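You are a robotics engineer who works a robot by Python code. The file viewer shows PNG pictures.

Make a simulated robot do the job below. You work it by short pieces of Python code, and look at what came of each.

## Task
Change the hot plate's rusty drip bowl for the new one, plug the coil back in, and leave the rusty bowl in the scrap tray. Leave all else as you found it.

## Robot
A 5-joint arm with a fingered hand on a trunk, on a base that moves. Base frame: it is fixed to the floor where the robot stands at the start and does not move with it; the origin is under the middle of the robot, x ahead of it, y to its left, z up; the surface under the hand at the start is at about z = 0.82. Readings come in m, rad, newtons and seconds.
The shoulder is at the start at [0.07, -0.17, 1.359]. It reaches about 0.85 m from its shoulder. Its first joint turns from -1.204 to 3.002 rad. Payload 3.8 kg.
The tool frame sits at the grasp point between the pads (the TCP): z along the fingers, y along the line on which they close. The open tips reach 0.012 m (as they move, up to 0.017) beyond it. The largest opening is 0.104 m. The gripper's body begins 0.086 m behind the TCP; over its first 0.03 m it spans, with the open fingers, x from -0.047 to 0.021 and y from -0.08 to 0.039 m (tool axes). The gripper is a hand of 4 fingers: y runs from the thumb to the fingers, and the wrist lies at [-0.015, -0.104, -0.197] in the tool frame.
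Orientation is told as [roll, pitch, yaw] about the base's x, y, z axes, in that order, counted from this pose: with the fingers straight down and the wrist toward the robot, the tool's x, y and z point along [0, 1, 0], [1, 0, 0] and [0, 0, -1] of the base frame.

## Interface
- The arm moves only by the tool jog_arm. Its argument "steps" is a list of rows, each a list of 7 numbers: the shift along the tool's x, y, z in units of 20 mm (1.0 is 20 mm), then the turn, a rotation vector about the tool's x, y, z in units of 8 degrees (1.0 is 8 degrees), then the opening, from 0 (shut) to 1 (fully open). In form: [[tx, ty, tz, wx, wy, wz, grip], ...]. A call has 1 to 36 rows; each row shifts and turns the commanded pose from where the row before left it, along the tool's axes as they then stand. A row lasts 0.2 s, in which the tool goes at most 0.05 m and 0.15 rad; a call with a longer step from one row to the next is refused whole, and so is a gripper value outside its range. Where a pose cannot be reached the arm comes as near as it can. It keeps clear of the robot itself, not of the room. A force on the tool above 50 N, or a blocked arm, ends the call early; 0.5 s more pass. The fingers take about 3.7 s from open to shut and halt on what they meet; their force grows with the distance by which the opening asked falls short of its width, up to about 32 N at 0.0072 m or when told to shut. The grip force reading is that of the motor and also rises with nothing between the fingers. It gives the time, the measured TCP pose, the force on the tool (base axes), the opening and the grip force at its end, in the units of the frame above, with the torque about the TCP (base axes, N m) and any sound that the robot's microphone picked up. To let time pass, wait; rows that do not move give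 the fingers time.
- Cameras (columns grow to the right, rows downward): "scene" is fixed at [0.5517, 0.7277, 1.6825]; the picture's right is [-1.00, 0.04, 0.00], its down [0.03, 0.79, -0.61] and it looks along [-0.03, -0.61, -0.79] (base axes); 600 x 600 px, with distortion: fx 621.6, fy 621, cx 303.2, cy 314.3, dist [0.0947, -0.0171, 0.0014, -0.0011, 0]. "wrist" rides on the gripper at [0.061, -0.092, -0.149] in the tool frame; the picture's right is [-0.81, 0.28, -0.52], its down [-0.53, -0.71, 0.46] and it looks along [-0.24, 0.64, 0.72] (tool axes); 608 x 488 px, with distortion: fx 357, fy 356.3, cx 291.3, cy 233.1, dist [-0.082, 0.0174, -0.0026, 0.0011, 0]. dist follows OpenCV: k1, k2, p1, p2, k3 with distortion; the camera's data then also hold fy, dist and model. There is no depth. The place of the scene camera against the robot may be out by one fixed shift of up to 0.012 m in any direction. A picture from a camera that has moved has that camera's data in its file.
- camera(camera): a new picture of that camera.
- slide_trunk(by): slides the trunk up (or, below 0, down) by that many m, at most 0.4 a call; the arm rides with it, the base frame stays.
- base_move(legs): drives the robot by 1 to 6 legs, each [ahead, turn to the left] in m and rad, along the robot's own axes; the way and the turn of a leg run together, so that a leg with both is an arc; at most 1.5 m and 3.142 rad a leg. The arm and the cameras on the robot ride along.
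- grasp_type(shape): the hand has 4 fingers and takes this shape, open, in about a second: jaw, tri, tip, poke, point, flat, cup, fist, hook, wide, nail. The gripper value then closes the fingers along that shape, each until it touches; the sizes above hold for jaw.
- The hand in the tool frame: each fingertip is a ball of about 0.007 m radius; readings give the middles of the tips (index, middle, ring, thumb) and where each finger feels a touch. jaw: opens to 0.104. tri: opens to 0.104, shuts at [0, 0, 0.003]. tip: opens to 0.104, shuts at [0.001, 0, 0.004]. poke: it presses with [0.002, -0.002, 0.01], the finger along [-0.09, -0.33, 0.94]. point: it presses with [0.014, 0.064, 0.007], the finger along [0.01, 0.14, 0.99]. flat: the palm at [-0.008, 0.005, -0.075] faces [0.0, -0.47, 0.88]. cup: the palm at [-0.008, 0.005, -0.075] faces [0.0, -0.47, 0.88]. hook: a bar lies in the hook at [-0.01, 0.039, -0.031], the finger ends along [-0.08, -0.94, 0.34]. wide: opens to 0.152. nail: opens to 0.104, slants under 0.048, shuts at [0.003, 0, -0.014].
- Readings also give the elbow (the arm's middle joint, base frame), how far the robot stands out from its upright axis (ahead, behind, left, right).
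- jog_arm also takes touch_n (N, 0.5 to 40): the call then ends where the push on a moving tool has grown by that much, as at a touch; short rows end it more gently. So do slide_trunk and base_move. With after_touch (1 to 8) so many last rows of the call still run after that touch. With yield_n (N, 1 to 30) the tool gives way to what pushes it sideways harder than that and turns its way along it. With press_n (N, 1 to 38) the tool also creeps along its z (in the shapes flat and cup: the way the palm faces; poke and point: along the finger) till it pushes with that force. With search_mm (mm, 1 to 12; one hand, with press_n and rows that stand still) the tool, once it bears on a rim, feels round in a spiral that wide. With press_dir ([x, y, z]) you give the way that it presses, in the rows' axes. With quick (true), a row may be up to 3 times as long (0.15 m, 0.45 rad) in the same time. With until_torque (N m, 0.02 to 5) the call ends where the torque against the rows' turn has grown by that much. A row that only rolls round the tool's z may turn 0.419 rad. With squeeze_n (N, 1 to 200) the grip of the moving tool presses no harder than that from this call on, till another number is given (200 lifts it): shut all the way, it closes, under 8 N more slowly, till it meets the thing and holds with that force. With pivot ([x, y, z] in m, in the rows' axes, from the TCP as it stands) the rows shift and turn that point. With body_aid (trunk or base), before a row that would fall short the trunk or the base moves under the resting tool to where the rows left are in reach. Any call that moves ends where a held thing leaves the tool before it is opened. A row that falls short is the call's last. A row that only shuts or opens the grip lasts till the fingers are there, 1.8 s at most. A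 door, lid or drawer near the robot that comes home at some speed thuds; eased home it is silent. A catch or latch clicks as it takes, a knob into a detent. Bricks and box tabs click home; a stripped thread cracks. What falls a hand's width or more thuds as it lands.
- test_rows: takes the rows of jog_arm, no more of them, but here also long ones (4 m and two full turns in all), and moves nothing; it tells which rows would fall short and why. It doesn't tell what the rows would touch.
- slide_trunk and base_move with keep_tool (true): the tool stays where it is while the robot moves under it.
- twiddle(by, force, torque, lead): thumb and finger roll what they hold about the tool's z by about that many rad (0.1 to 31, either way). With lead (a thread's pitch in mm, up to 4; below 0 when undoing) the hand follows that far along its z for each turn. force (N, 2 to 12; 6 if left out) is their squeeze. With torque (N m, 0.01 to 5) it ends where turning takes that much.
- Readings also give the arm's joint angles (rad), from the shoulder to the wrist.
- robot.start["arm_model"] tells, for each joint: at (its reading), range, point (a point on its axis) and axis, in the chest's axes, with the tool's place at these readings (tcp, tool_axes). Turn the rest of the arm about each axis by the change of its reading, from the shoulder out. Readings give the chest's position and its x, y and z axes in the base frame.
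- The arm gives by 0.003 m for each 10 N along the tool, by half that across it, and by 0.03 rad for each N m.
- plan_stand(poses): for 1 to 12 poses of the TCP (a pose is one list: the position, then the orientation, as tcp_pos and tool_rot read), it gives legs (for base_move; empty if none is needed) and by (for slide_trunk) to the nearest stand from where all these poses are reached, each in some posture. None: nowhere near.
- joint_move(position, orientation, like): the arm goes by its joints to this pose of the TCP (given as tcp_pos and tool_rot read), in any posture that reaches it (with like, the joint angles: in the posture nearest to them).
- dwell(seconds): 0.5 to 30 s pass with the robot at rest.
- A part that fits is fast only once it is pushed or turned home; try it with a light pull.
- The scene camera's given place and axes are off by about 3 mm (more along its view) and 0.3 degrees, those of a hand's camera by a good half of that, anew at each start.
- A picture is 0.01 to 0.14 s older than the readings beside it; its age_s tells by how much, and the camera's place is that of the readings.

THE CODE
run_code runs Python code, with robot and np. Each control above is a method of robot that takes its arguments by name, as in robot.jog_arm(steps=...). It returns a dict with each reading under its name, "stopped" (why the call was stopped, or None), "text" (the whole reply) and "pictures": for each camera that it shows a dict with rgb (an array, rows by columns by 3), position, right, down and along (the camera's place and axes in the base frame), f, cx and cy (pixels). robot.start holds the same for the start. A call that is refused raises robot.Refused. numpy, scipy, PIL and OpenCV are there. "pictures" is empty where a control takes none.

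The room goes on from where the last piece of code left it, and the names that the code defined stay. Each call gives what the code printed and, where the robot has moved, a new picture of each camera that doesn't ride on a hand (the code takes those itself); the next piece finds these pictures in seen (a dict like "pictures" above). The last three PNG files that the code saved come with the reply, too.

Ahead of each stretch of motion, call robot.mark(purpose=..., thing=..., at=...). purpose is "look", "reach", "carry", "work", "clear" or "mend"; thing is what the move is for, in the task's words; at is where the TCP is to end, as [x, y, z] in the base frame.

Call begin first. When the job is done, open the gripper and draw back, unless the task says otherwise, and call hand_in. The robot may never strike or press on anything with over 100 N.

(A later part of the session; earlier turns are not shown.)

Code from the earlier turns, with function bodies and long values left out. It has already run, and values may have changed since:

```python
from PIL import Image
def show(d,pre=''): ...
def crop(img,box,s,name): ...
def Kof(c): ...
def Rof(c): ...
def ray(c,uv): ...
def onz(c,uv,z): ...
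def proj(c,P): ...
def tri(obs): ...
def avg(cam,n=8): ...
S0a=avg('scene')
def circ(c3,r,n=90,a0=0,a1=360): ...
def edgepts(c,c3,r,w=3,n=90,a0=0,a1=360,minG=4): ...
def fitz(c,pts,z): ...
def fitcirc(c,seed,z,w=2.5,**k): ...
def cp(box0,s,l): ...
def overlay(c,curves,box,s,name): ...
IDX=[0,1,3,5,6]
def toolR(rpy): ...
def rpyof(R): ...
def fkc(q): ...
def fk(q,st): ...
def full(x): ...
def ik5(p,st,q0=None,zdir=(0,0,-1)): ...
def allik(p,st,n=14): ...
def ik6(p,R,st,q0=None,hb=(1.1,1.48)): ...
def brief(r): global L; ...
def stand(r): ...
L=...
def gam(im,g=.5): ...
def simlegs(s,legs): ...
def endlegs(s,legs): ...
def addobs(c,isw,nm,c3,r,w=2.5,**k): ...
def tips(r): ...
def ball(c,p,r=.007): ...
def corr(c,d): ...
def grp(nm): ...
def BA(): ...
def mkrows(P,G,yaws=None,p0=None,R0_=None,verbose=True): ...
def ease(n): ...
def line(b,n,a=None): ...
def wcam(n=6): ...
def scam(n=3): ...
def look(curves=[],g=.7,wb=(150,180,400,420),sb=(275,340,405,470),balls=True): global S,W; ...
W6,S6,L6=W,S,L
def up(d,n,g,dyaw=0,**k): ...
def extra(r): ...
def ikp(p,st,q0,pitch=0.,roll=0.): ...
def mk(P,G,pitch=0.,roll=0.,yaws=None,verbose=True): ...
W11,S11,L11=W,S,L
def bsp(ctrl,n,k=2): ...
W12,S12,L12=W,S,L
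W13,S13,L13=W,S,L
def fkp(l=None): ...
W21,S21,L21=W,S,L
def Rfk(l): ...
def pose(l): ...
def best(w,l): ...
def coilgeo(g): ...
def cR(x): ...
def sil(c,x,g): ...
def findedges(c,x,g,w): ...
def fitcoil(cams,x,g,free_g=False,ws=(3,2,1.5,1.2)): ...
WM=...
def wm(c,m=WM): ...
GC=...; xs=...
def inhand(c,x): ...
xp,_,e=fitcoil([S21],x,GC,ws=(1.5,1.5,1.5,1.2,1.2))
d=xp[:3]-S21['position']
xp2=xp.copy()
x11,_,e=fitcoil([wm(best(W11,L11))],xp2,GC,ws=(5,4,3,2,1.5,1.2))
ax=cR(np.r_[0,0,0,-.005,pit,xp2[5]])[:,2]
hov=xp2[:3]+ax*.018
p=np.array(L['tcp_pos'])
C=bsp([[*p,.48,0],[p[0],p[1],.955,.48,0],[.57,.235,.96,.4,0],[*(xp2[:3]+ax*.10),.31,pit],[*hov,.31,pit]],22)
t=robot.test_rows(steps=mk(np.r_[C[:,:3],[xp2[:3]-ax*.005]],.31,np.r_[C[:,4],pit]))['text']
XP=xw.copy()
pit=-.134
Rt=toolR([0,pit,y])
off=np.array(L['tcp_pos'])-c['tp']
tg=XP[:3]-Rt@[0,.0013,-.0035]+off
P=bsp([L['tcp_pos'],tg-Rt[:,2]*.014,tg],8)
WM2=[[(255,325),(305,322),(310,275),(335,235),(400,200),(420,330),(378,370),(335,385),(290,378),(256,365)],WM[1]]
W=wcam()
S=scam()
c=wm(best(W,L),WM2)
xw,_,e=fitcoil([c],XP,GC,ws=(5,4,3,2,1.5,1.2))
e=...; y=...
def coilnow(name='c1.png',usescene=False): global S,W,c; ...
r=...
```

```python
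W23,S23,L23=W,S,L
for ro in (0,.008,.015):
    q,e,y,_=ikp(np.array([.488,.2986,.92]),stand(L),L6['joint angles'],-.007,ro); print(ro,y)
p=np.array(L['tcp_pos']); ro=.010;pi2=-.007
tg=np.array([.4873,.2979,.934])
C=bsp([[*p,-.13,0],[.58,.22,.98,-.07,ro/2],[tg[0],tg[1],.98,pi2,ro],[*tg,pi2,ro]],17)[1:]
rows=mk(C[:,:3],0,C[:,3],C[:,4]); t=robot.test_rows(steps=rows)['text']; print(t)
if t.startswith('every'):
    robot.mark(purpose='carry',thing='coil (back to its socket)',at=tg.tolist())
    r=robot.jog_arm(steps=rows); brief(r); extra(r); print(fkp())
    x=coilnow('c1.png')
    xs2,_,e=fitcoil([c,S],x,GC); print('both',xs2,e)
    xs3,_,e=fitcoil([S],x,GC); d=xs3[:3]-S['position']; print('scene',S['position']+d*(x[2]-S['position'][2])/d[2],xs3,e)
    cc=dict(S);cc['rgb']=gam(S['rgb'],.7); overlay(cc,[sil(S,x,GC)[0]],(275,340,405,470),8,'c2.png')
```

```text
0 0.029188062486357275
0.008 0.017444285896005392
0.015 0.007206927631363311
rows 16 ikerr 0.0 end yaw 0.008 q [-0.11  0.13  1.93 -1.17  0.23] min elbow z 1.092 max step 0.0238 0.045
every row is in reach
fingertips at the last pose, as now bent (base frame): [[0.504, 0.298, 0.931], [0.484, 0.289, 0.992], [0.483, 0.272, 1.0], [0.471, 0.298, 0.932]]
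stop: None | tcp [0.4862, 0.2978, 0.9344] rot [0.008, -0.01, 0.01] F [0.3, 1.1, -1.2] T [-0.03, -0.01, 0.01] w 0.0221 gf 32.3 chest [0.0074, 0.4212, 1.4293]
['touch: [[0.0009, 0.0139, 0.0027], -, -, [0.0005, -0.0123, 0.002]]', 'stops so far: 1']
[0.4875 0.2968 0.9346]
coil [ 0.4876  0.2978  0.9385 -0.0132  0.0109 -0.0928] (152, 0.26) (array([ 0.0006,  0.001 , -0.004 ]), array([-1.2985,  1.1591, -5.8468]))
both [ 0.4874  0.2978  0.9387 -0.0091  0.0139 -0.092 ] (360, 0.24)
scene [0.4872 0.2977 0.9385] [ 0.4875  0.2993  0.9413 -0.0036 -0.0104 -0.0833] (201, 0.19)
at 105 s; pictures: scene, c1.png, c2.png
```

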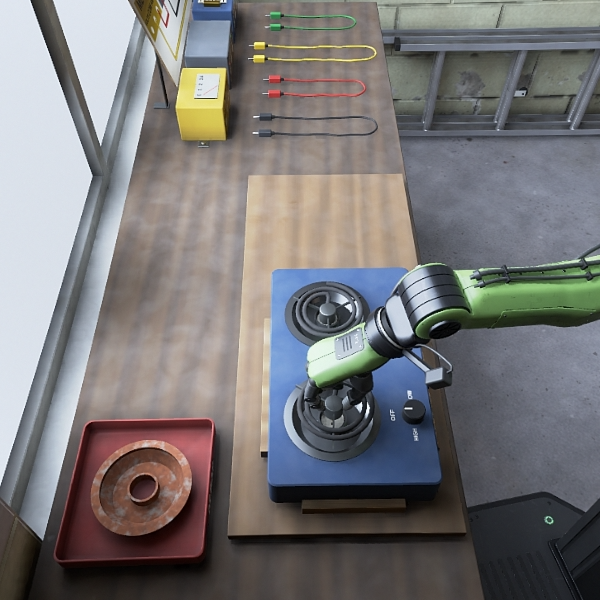

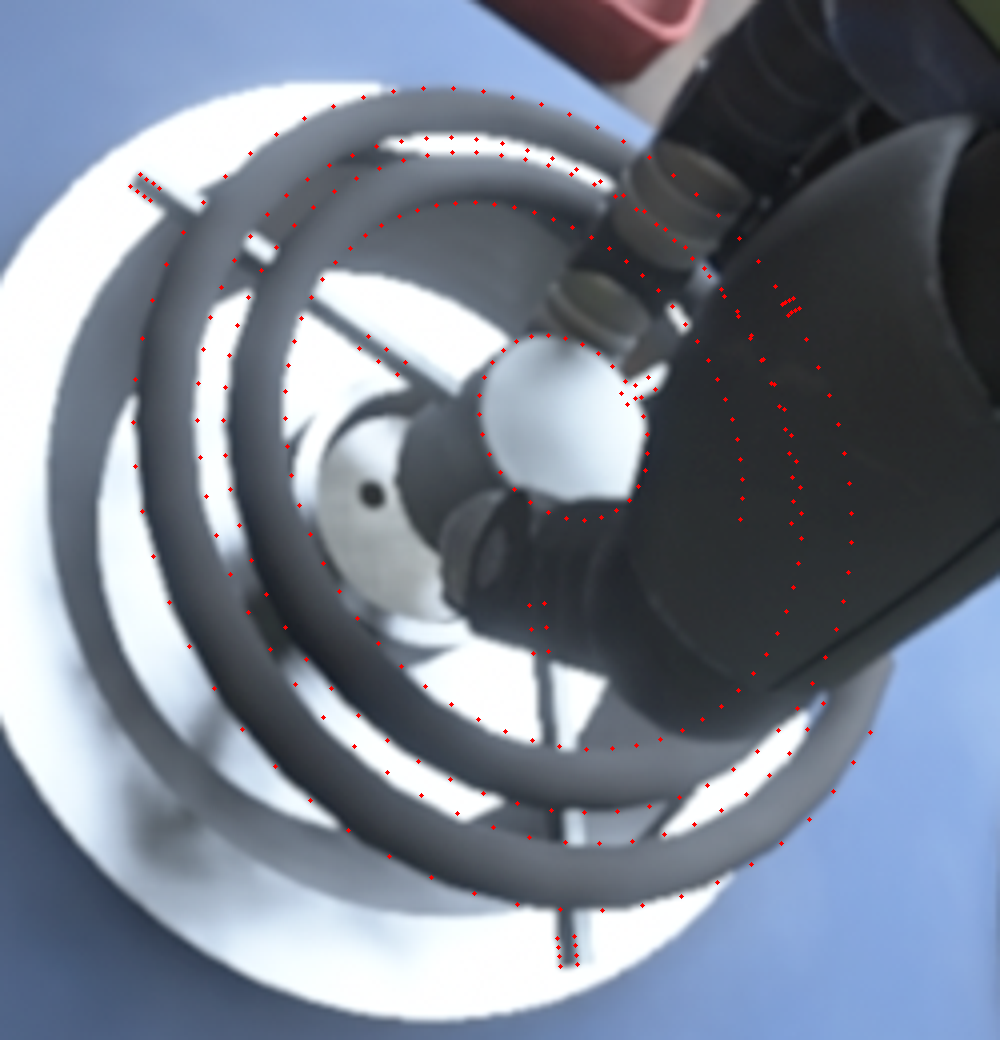

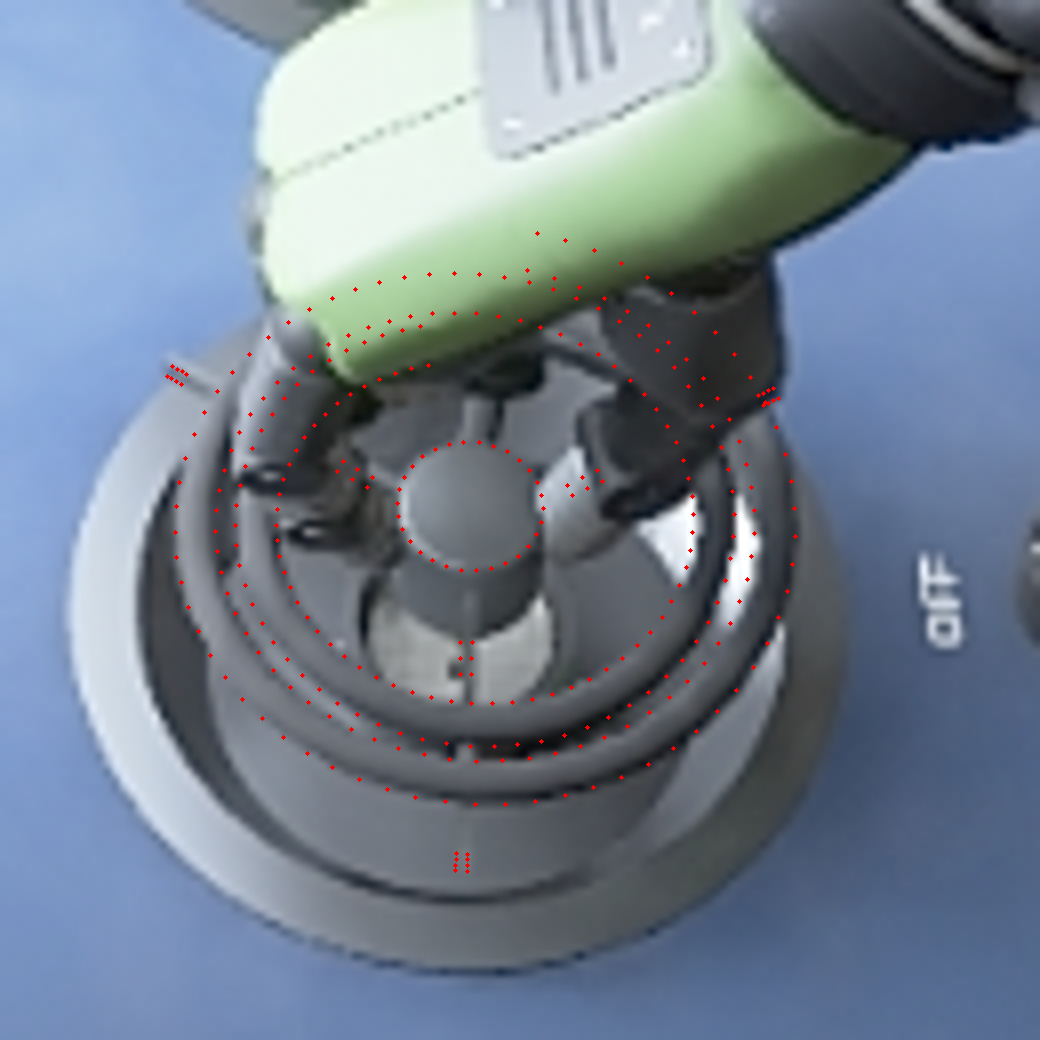

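```python
W24,S24,L24=W,S,L
def darkspot(c,uv,r=4):
    x0,y0=np.round(uv).astype(int); g=c['rgb'][y0-r:y0+r+1,x0-r:x0+r+1].astype(float).mean(2); yy,xx=np.mgrid[y0-r:y0+r+1,x0-r:x0+r+1]
    w=np.clip((g.min()+np.percentile(g,80))/2-g,0,None)*((xx-uv[0])**2+(yy-uv[1])**2<=r*r); return np.array([(w*xx).sum(),(w*yy).sum()])/w.sum()
for w,l,uv in ((W12,L12,cp((150,190),4,[(408,485),(491,528)])),(W13,L13,cp((130,170),3,[(425,381),(492,418)])),(W21,L21,cp((130,170),3,[(434,387),(499,426)]))):
    cb=best(w,l); h=onz(cb,[darkspot(cb,a,5) for a in uv],.895); print(h[0],h.mean(0),np.arctan2(-(h[0]-h[1])[0],(h[0]-h[1])[1]))
h1=onz(c,[darkspot(c,cp((150,190),4,[(372,494)])[0])],.895)[0]; print('hole now',h1)
xc=xs2.copy(); xc[3:]=[-.011,.011,-.085]
pins=lambda x:x[:3]+np.array([[0,.007,-.035],[0,-.007,-.035]])@cR(x).T
print('pins',pins(xc),pins(xc).mean(0))
pin_t=c['tR'].T@(pins(xc).mean(0)-c['tp']); print(pin_t)
SOCK=np.array([.4881,.2987,.8955])
ro,pi2=.004,-.016
q,e,y,_=ikp(np.array([.488,.2986,.93]),stand(L),L['joint angles'],pi2,ro); Rt=toolR([ro,pi2,y])
tg=SOCK+[0,0,.0035]-Rt@pin_t+(np.array(L['tcp_pos'])-c['tp']); print(tg,y)
robot.mark(purpose='carry',thing='coil (back to its socket)',at=tg.tolist())
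r=robot.jog_arm(steps=mk(line(tg,3),0,pi2,ro)); brief(r); extra(r); print(fkp())
x=coilnow('c1.png')
xs2,_,e=fitcoil([c,S],x,GC); print('both',xs2,e,pins(xs2).mean(0))
xs3,_,e=fitcoil([S],x,GC); d=xs3[:3]-S['position']; print('scene',S['position']+d*(x[2]-S['position'][2])/d[2],xs3,e)
crop(gam(W['rgb'],.7),(215,275,295,355),12,'c2.png'); crop(gam(S['rgb'],.7),(308,390,358,440),18,'c3.png')
```

```text
[0.4881 0.3058 0.895 ] [0.4878 0.2989 0.895 ] -0.03725470460202009
[0.4888 0.3069 0.895 ] [0.4886 0.2999 0.895 ] -0.02647762710822222
[0.4876 0.3064 0.895 ] [0.4873 0.2995 0.895 ] -0.04523509913935693
hole now [0.4878 0.3058 0.895 ]
pins [[0.4876 0.3045 0.9036]
 [0.4864 0.2905 0.9038]] [0.487  0.2975 0.9037]
[0.     0.     0.0307]
[0.4871 0.2991 0.9297] 0.022199307681845422
rows 3 ikerr 0.0 end yaw 0.024 q [-0.12  0.12  1.91 -1.14  0.21] min elbow z 1.091 max step 0.0024 0.013
stop: None | tcp [0.4879, 0.299, 0.9298] rot [0.007, -0.021, 0.02] F [0.7, 0.0, -0.7] T [-0.02, -0.01, -0.01] w 0.0219 gf 31.6 chest [0.0074, 0.4212, 1.4293]
['touch: [[0.0014, 0.0142, 0.0033], -, -, [-0.0019, -0.0124, 0.0017]]', 'stops so far: 1']
[0.4883 0.2984 0.9298]
coil [ 0.4889  0.2983  0.934  -0.0264  0.0001 -0.0064] (158, 0.27) (array([-0.0003,  0.0011, -0.004 ]), array([-1.9431,  1.1528, -1.532 ]))
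both [ 0.4888  0.2985  0.9341 -0.0282  0.0036 -0.0073] (349, 0.29) [0.4887 0.2975 0.8992]
scene [0.4886 0.2986 0.934 ] [ 0.4888  0.3003  0.937  -0.0219 -0.0092 -0.0019] (195, 0.21)
at 106 s; pictures: scene, c1.png, c2.png, c3.png
```

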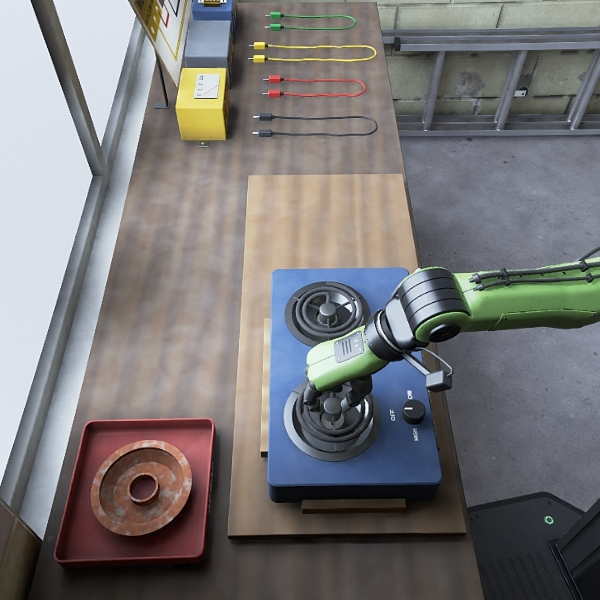

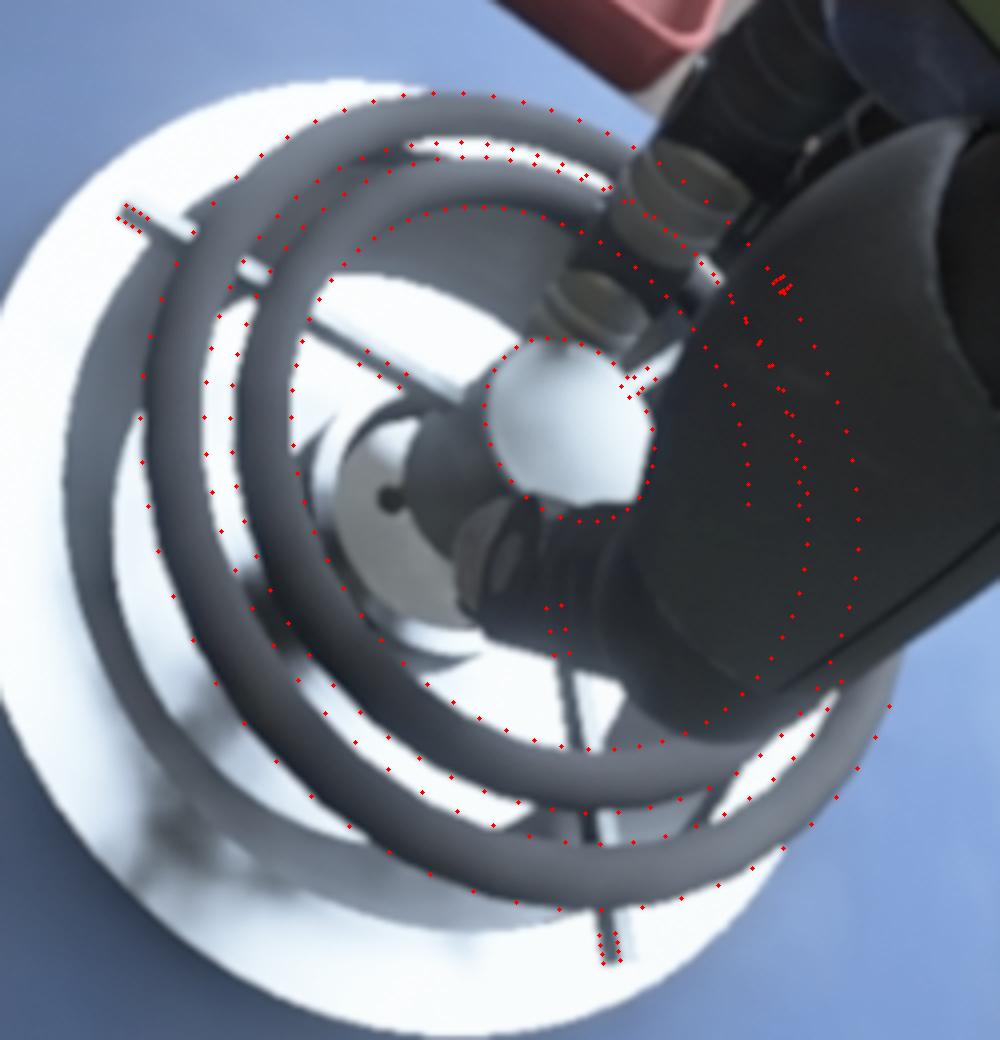

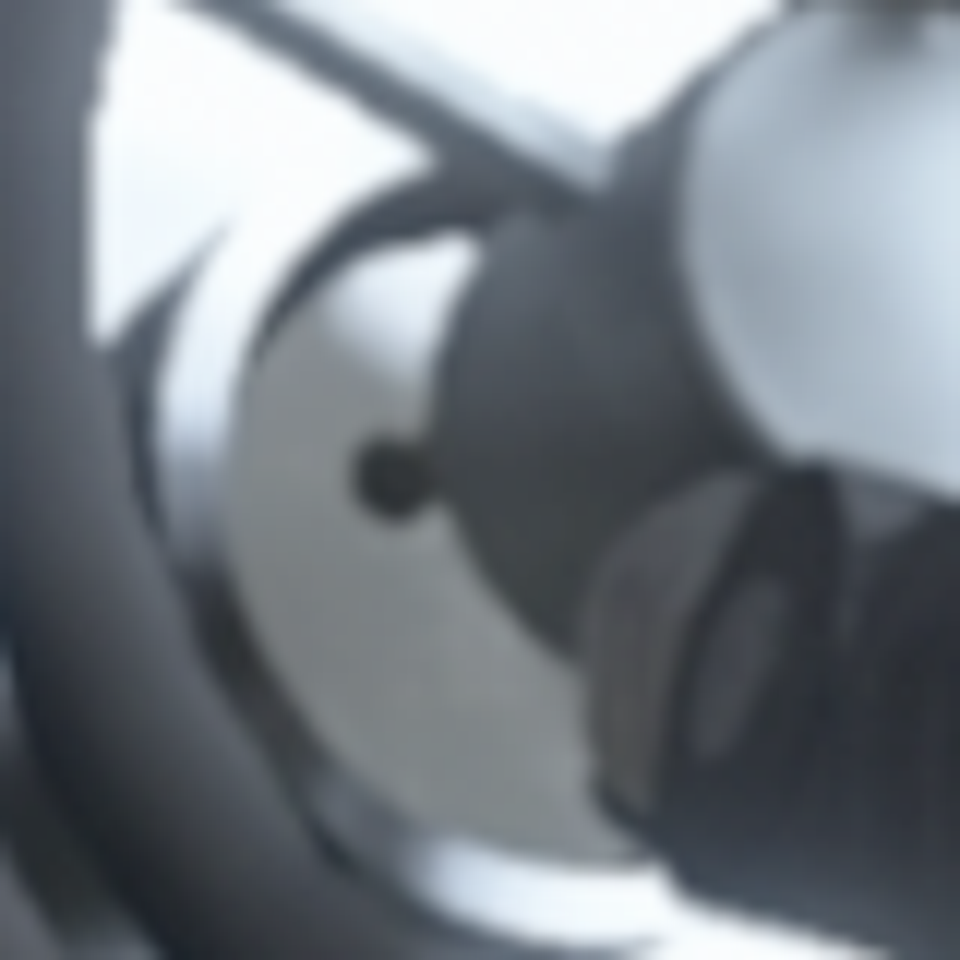

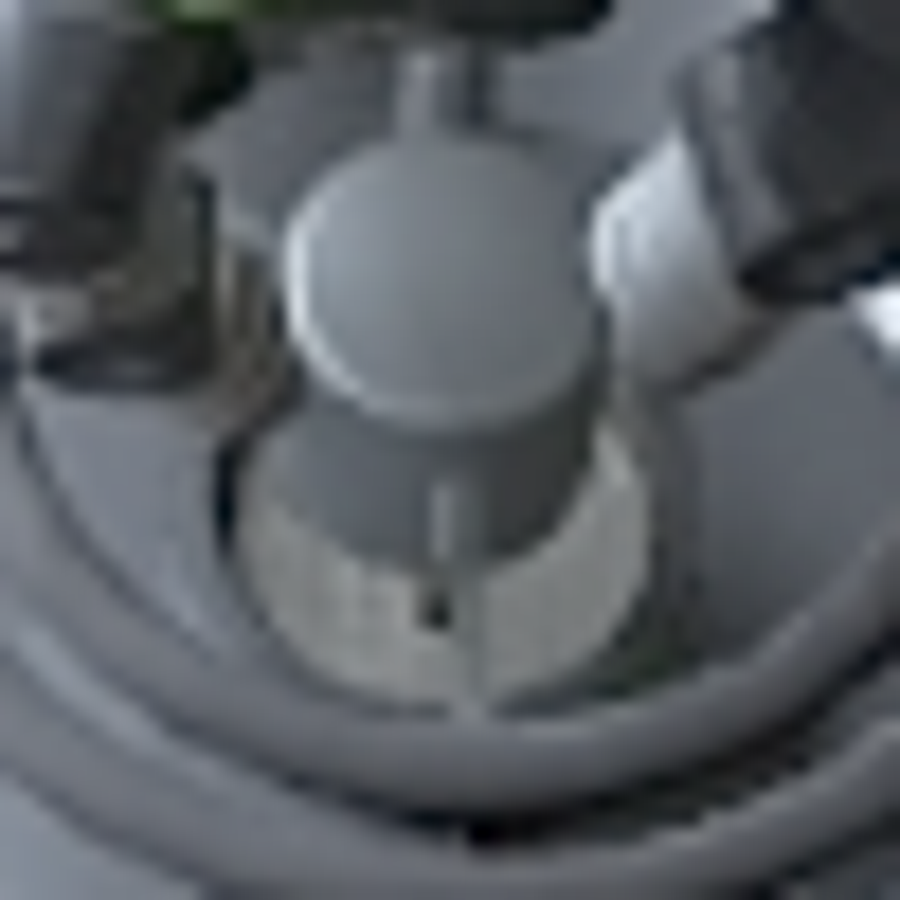

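```python
W25,S25,L25=W,S,L
h1=onz(c,cp((215,275),12,[(394,479)]),.895)[0]; print('hole now',h1)
xc=xs2.copy(); xc[3:5]=[-.026,0.]
pin_t=c['tR'].T@(pins(xc).mean(0)-c['tp']); print(pin_t)
ro,pi2=.024,-.020
q,e,y,_=ikp(np.array([.488,.2986,.928]),stand(L),L['joint angles'],pi2,ro); Rt=toolR([ro,pi2,y])
sk=(SOCK+(h1-[.0002,.007,-.0005]))/2
tg=sk+[0,0,.002]-Rt@pin_t+(np.array(L['tcp_pos'])-c['tp']); print(sk,tg,y)
robot.mark(purpose='work',thing='coil (plug it in)',at=[float(tg[0]),float(tg[1]),.914])
P=[tg,tg-[0,0,.0005]]+[tg-[0,0,.0005+.001*i] for i in range(1,8)]
r=robot.jog_arm(steps=mk(P,0,pi2,ro),touch_n=3); brief(r); extra(r); print(fkp())
x=coilnow('c1.png')
xs2,_,e=fitcoil([c,S],x,GC); print('both',xs2,e,pins(xs2).mean(0))
crop(gam(W['rgb'],.7),(215,275,295,355),12,'c2.png'); crop(gam(S['rgb'],.7),(308,390,358,440),18,'c3.png')
```

```text
hole now [0.488  0.3054 0.895 ]
[-0.0013  0.0003  0.0308]
[0.4879 0.2986 0.8955] [0.487  0.2995 0.9282] -0.004316955374738356
rows 9 ikerr 0.0 end yaw 0.001 q [-0.13  0.12  1.89 -1.1   0.24] min elbow z 1.091 max step 0.0019 0.027
stop: None | tcp [0.487, 0.299, 0.92] rot [0.019, -0.018, 0.007] F [0.3, -0.5, -1.1] T [0.02, 0.02, -0.03] w 0.0219 gf 32.3 chest [0.0074, 0.4212, 1.4293]
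['touch: [[0.0002, 0.0137, 0.0033], -, -, [0.0013, -0.0114, 0.0016]]', 'stops so far: 1']
[0.4869 0.298  0.9205]
coil [ 0.4882  0.2991  0.9239 -0.0059  0.0025 -0.069 ] (153, 0.3) (array([ 0.0006,  0.001 , -0.0041]), array([-1.4858,  1.0705, -4.3439]))
both [ 0.4878  0.2992  0.9245  0.0208  0.0037 -0.0558] (333, 0.33) [0.4877 0.2999 0.8895]
at 108 s; pictures: scene, c1.png, c2.png, c3.png
```

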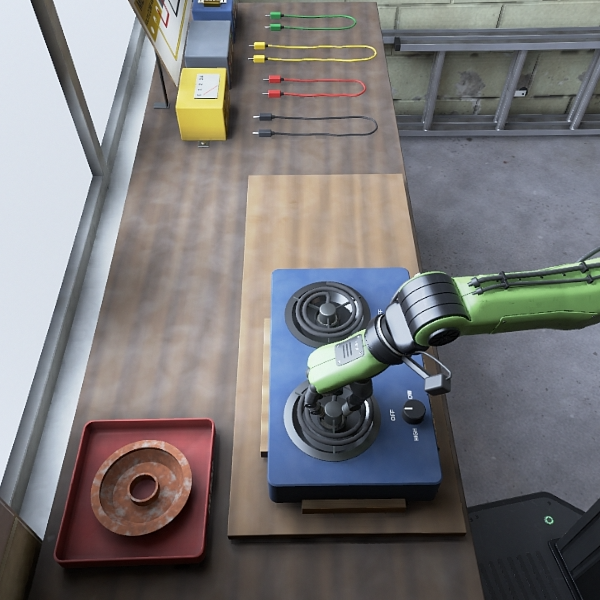

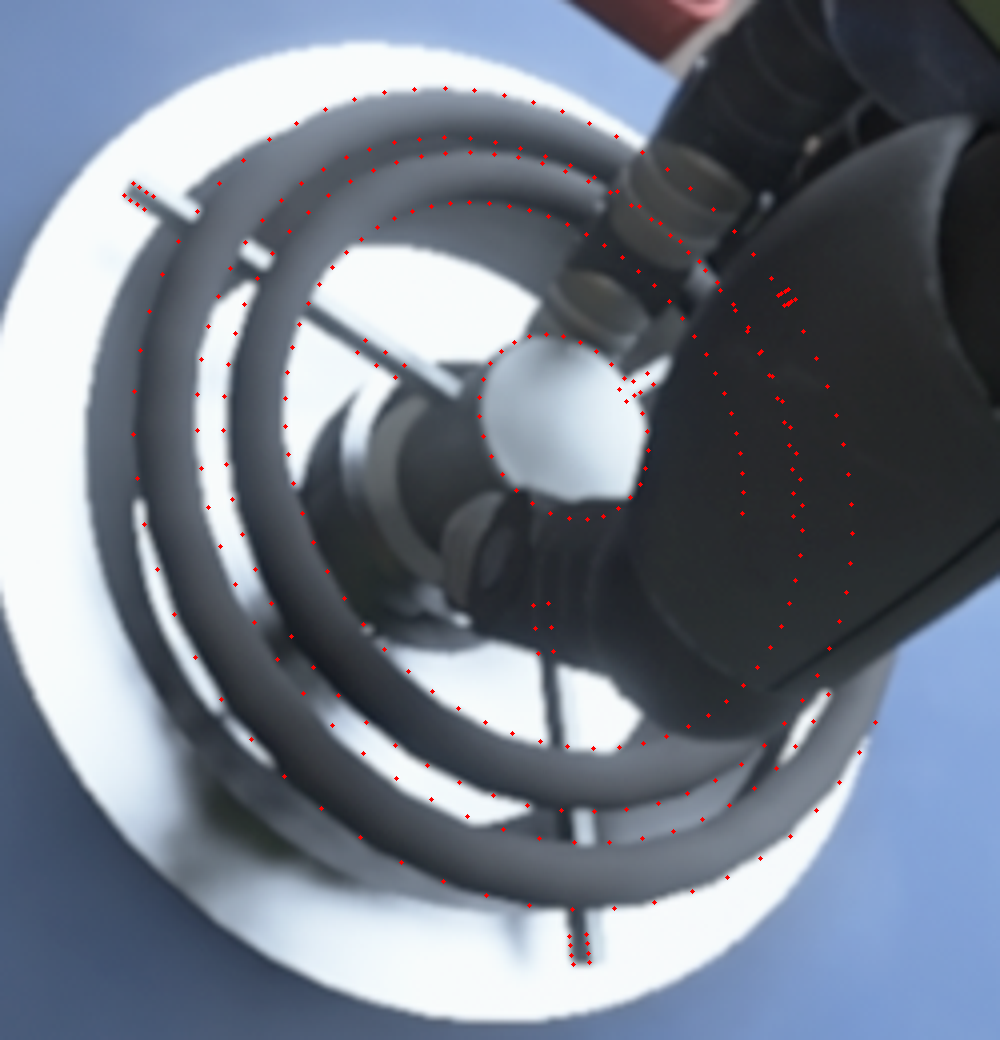

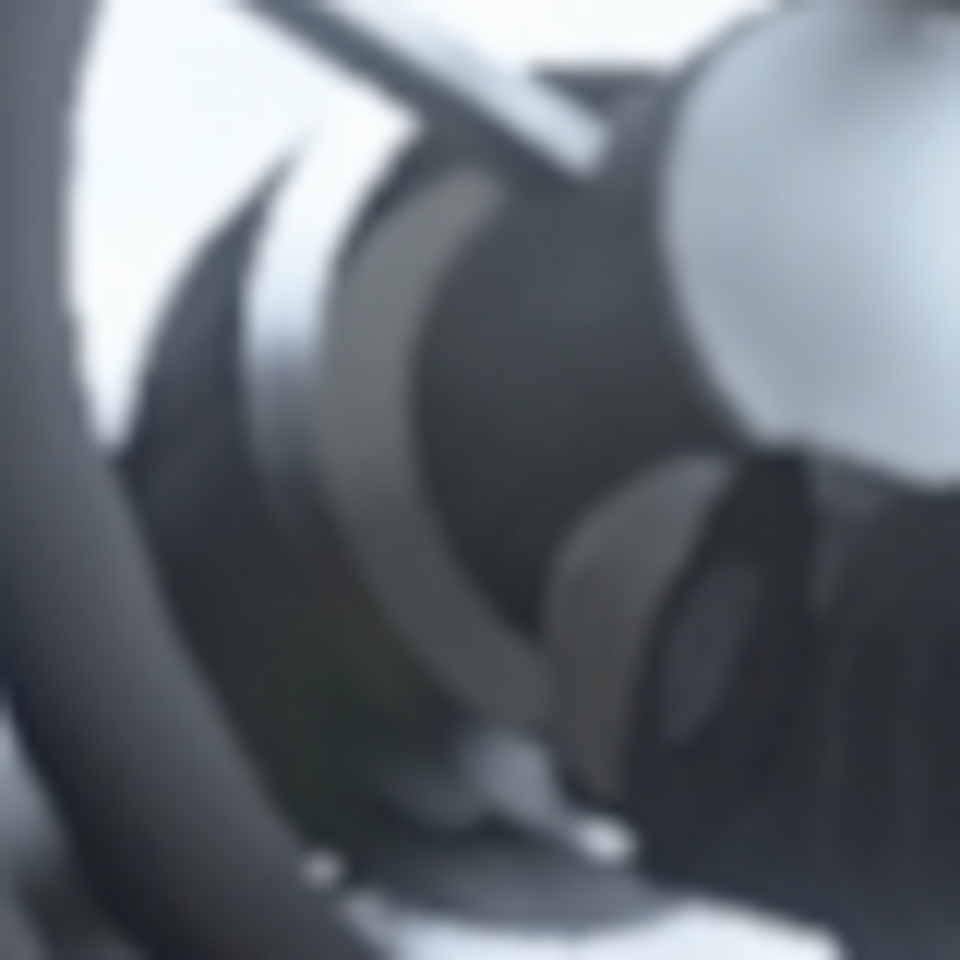

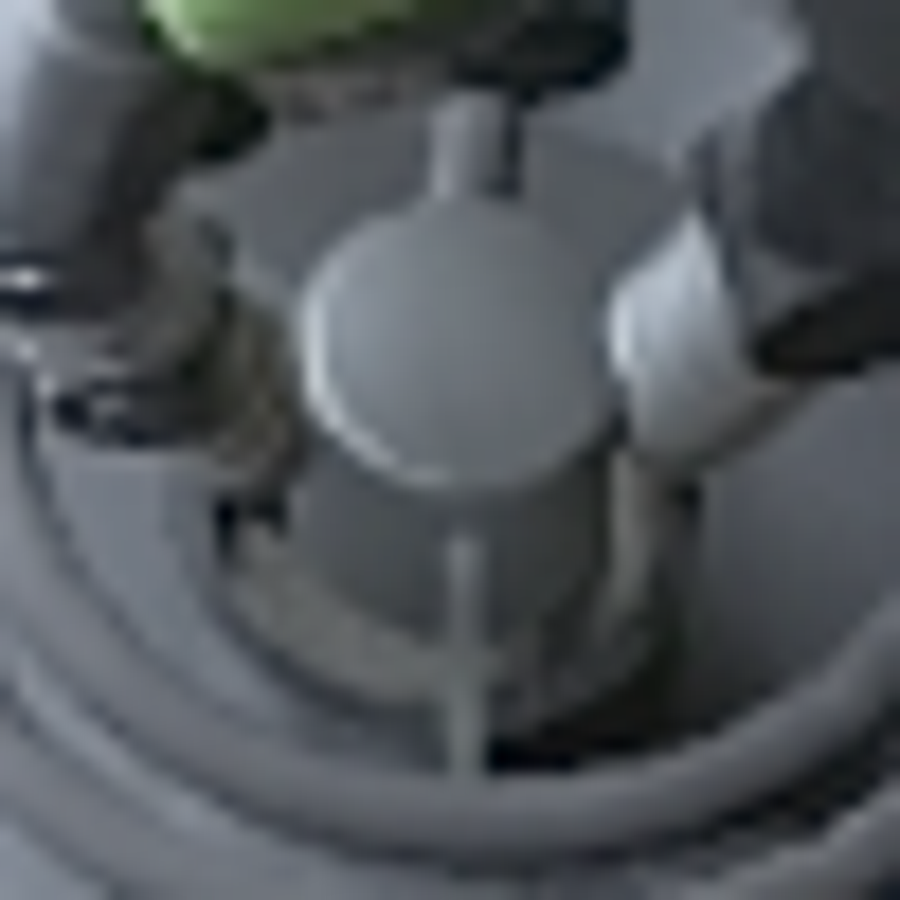

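```python
robot.mark(purpose='work',thing='coil (press it home)',at=[.487,.299,.9142])
dz=toolR(L['tool_rot']).T@[0,0,-.001]/.02
r=robot.jog_arm(steps=[[*dz,0,0,0,0]]*12,touch_n=16); brief(r); extra(r); print(fkp())
x=coilnow('c1.png')
xs2,_,e=fitcoil([c,S],x,GC); print('both',xs2,e)
crop(gam(S['rgb'],.7),(275,340,405,470),8,'c3.png')
```

```text
stop: None | tcp [0.487, 0.2987, 0.9142] rot [0.02, -0.021, 0.009] F [-1.1, -3.8, 9.5] T [-0.01, 0.07, -0.04] w 0.0222 gf 32.2 chest [0.0062, 0.4204, 1.4298]
['touch: [[0.0, 0.014, 0.0034], -, -, [0.0, -0.0119, 0.0011]]', 'heard: snap', 'stops so far: 1']
[0.4874 0.2982 0.9139]
coil [ 0.4879  0.2988  0.9192 -0.0033  0.0105 -0.0645] (141, 0.31) (array([ 0.0001,  0.001 , -0.0051]), array([-1.4366,  1.7043, -4.2406]))
both [ 0.488   0.2988  0.9189 -0.0015  0.0085 -0.066 ] (345, 0.29)
at 111 s; pictures: scene, c1.png, c3.png
```

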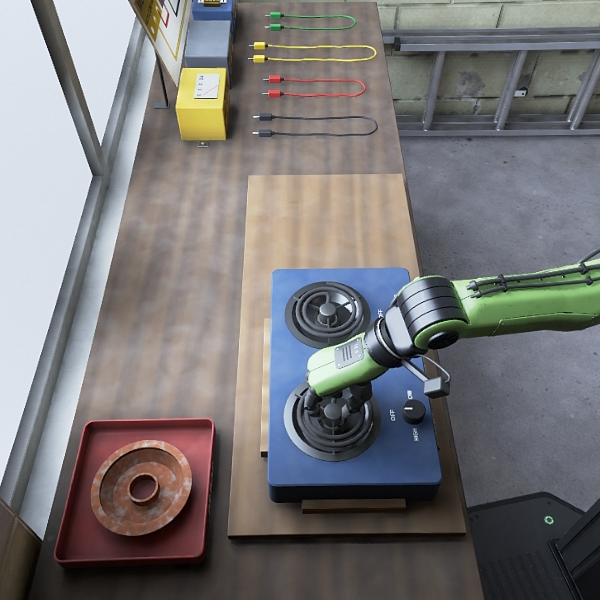

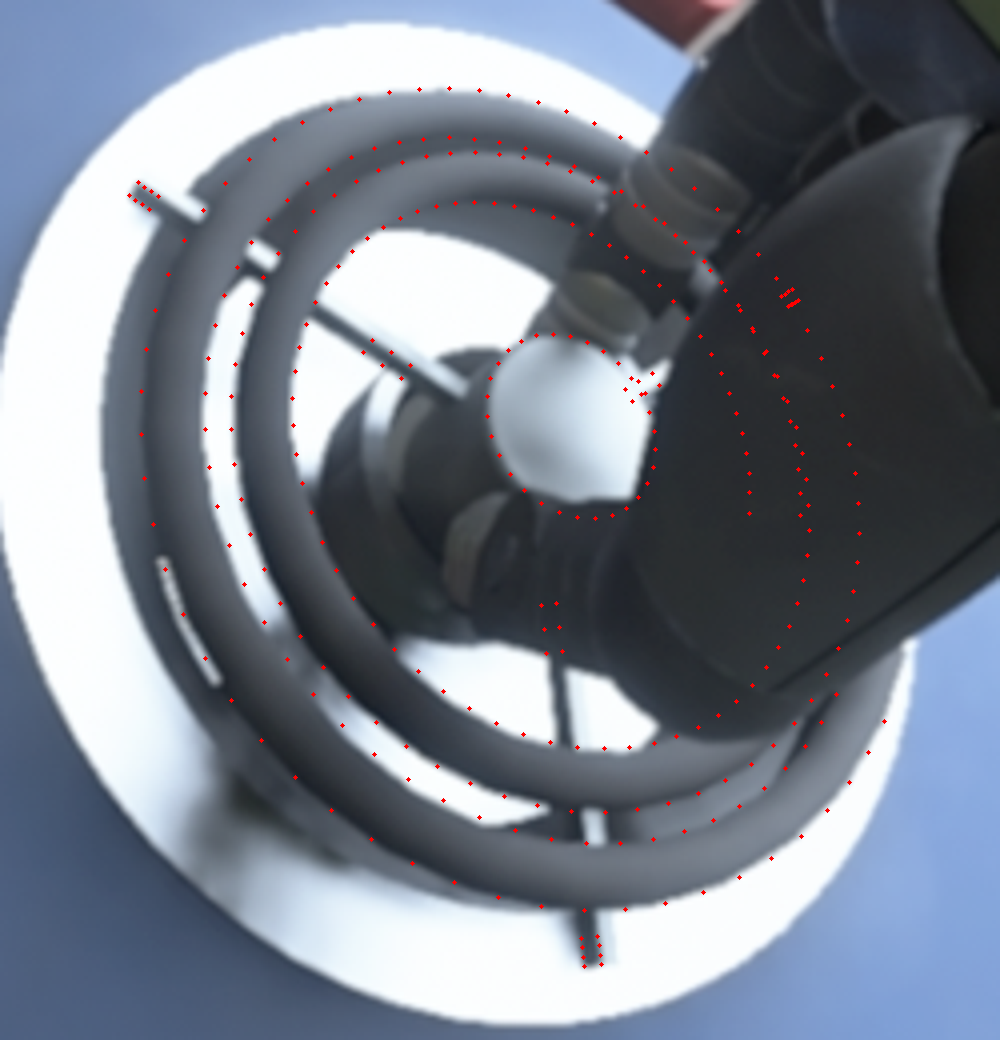

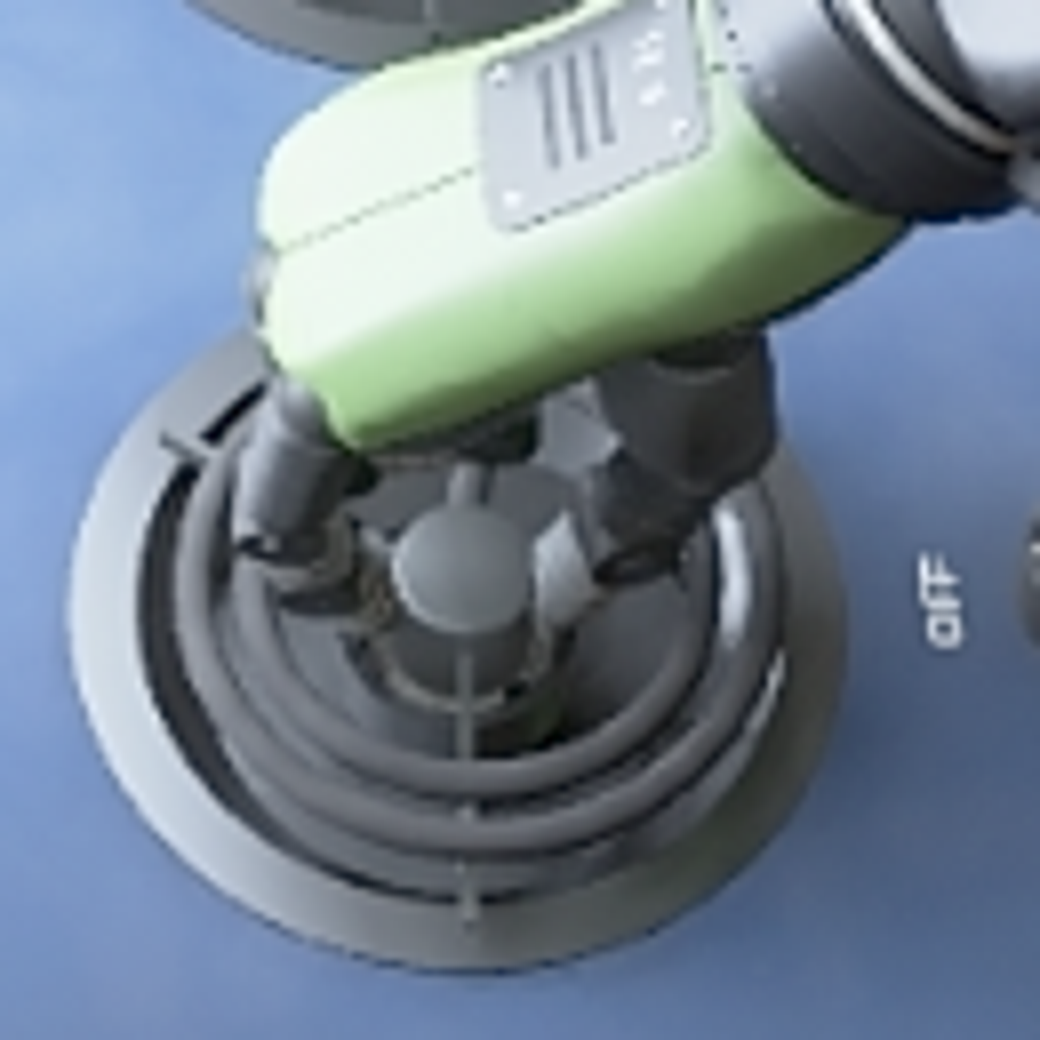

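```python
robot.mark(purpose='work',thing='coil (check it with a light pull)',at=[.487,.299,.915])
r=robot.jog_arm(steps=[[*(-dz*1.8),0,0,0,0]]*3+[[0]*7]*2); brief(r); extra(r)
for i in range(5):
    fz=r.get('mean force',r['wrist_force'])[2]
    if fz<-3.2 or r['tcp_pos'][2]>.9175: break
    d=float(np.clip((fz+3.8)/2.6,.6,1.5))
    r=robot.jog_arm(steps=[[*(-dz*d),0,0,0,0]]+[[0]*7]*2); print(d); brief(r); extra(r)
x=coilnow('c1.png')
xs2,_,e=fitcoil([c,S],x,GC); print('both',xs2,e)
```

```text
stop: None | tcp [0.4873, 0.2979, 0.9144] rot [0.02, -0.018, 0.008] F [-0.3, -2.0, 1.3] T [-0.01, 0.02, 0.04] w 0.0222 gf 31.4 chest [0.0073, 0.4208, 1.4294]
['mean force: [-0.42, -2.32, 0.52]', 'touch: [[0.0012, 0.0137, 0.0026], -, -, [0.0005, -0.0116, 0.0022]]', 'stops so far: 1']
1.5
stop: None | tcp [0.4872, 0.2979, 0.9146] rot [0.02, -0.016, 0.006] F [1.1, -3.0, -2.8] T [0.02, -0.02, 0.06] w 0.0217 gf 32.0 chest [0.0095, 0.4199, 1.429]
['mean force: [0.65, -2.77, -2.84]', 'touch: [[0.0008, 0.014, 0.0026], -, -, [0.0013, -0.0113, 0.0019]]', 'stops so far: 1']
0.6
stop: None | tcp [0.4872, 0.2979, 0.9146] rot [0.02, -0.016, 0.008] F [1.0, -3.5, -3.3] T [-0.03, 0.0, 0.01] w 0.0217 gf 31.6 chest [0.0094, 0.4199, 1.4291]
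['mean force: [0.8, -3.05, -2.45]', 'touch: [[0.0008, 0.0139, 0.0035], -, -, [0.0005, -0.0111, 0.0023]]', 'stops so far: 1']
0.6
stop: None | tcp [0.4872, 0.2979, 0.9147] rot [0.02, -0.016, 0.006] F [-0.3, -3.6, -4.3] T [-0.01, 0.02, 0.04] w 0.0218 gf 32.0 chest [0.0098, 0.4199, 1.429]
['mean force: [1.11, -2.53, -3.46]', 'touch: [[0.0015, 0.0136, 0.0033], -, -, [0.0015, -0.012, 0.0027]]', 'stops so far: 1']
coil [ 0.4887  0.2982  0.9188  0.007   0.0142 -0.0222] (142, 0.25) (array([ 0.0006,  0.0009, -0.004 ]), array([-0.6905,  1.6116, -1.712 ]))
both [ 0.4886  0.2983  0.9189  0.0039  0.0169 -0.0248] (300, 0.35)
at 114 s; pictures: scene, c1.png
```

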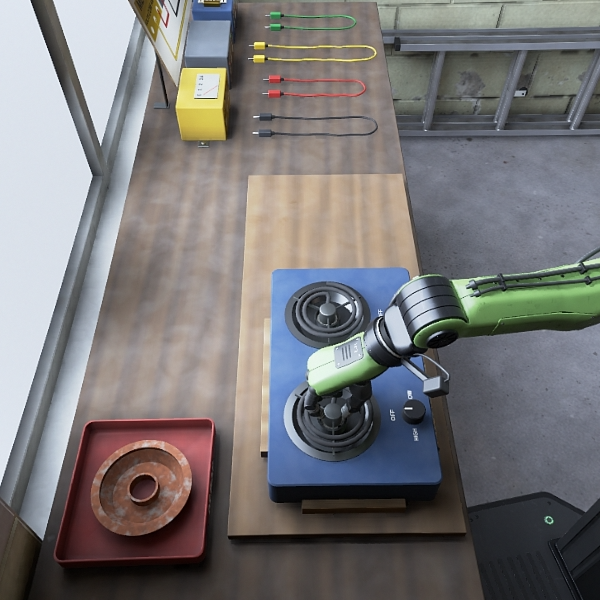

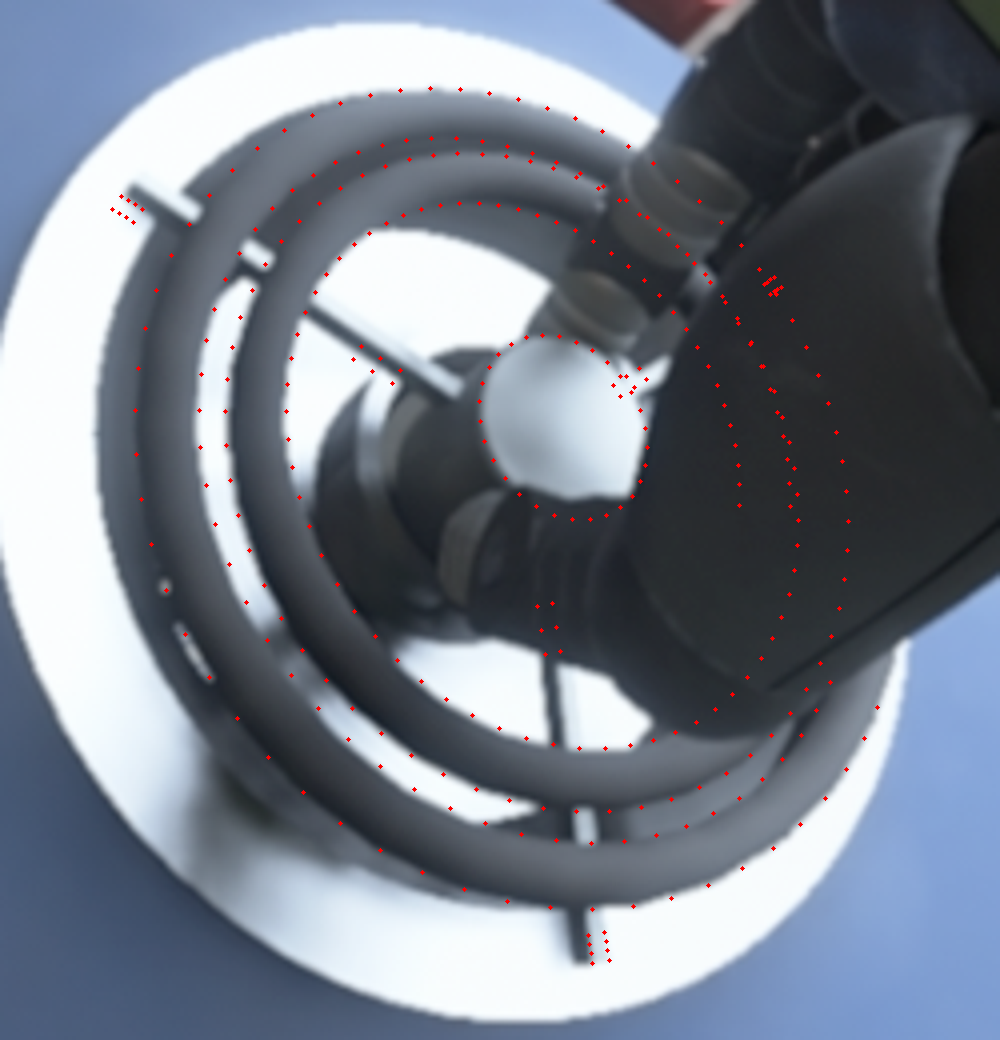

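```python
robot.mark(purpose='clear',thing='coil',at=[.45,.29,1.04])
d=toolR(L['tool_rot']).T@[0,-.001,-.002]/.02
r=robot.jog_arm(steps=[[*d,0,0,0,0],[0,0,0,0,0,0,.29],[0,0,0,0,0,0,.29]]); brief(r); extra(r)
p=np.array(L['tcp_pos']); e0=L['tool_rot']
if 'touch:' not in r['text']:
    C=bsp([[*p,e0[1],e0[0]],[p[0],p[1],.96,e0[1],e0[0]],[p[0]-.005,p[1],1.0,0,0],[.455,.285,1.04,0,0]],18)
    g=np.r_[[.29]*5,np.linspace(.29,1,14)[1:]]; print(C[:6,2])
    rows=mk(C[:,:3],g,C[:,3],C[:,4]); print(robot.test_rows(steps=rows)['text'])
    r=robot.jog_arm(steps=rows); brief(r); extra(r)
W=wcam();S=scam(6); c=best(W,L)
xf,_,e=fitcoil([wm(c,[[(222,440),(228,400),(300,325),(330,240),(420,240),(420,340),(300,435),(250,450)]]),S],[.4881,.2987,.9186,0,0,-.06],GC); print(xf,e,'originally',xs)
Image.fromarray(W['rgb']).resize((1216,976),Image.BICUBIC).save('c1.png')
a=np.hstack([S0a['rgb'][255:525,255:455],S['rgb'][255:525,255:455]]); crop(a,(0,0,400,270),3,'c2.png')
```

```text
stop: None | tcp [0.4872, 0.2977, 0.9147] rot [0.017, -0.017, 0.006] F [-0.3, 0.5, -0.4] T [0.04, -0.03, 0.0] w 0.0318 gf 0.1 chest [0.0081, 0.421, 1.4284]
['mean force: [0.19, -0.27, -0.17]', 'stops so far: 1']
[0.9159 0.9193 0.9246 0.9316 0.94   0.9495]
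rows 18 ikerr 0.0 end yaw -0.064 q [-0.1   0.19  2.31 -1.59  0.32] min elbow z 1.091 max step 0.0111 0.009
every row is in reach
fingertips at the last pose, as now bent (base frame): [[0.476, 0.285, 1.036], [0.452, 0.277, 1.091], [0.447, 0.26, 1.098], [0.432, 0.287, 1.037]]
stop: None | tcp [0.4556, 0.2857, 1.0388] rot [0.0, 0.006, -0.064] F [-0.8, 0.1, 0.1] T [0.01, -0.01, -0.02] w 0.0935 gf 0.1 chest [0.0083, 0.4211, 1.4284]
['stops so far: 1']
[ 0.4878  0.2988  0.9189 -0.0093 -0.0097 -0.0617] (446, 0.23) originally [ 0.4881  0.2987  0.9186 -0.0026 -0.0022 -0.03  ]
at 120 s; pictures: scene, c1.png, c2.png
```

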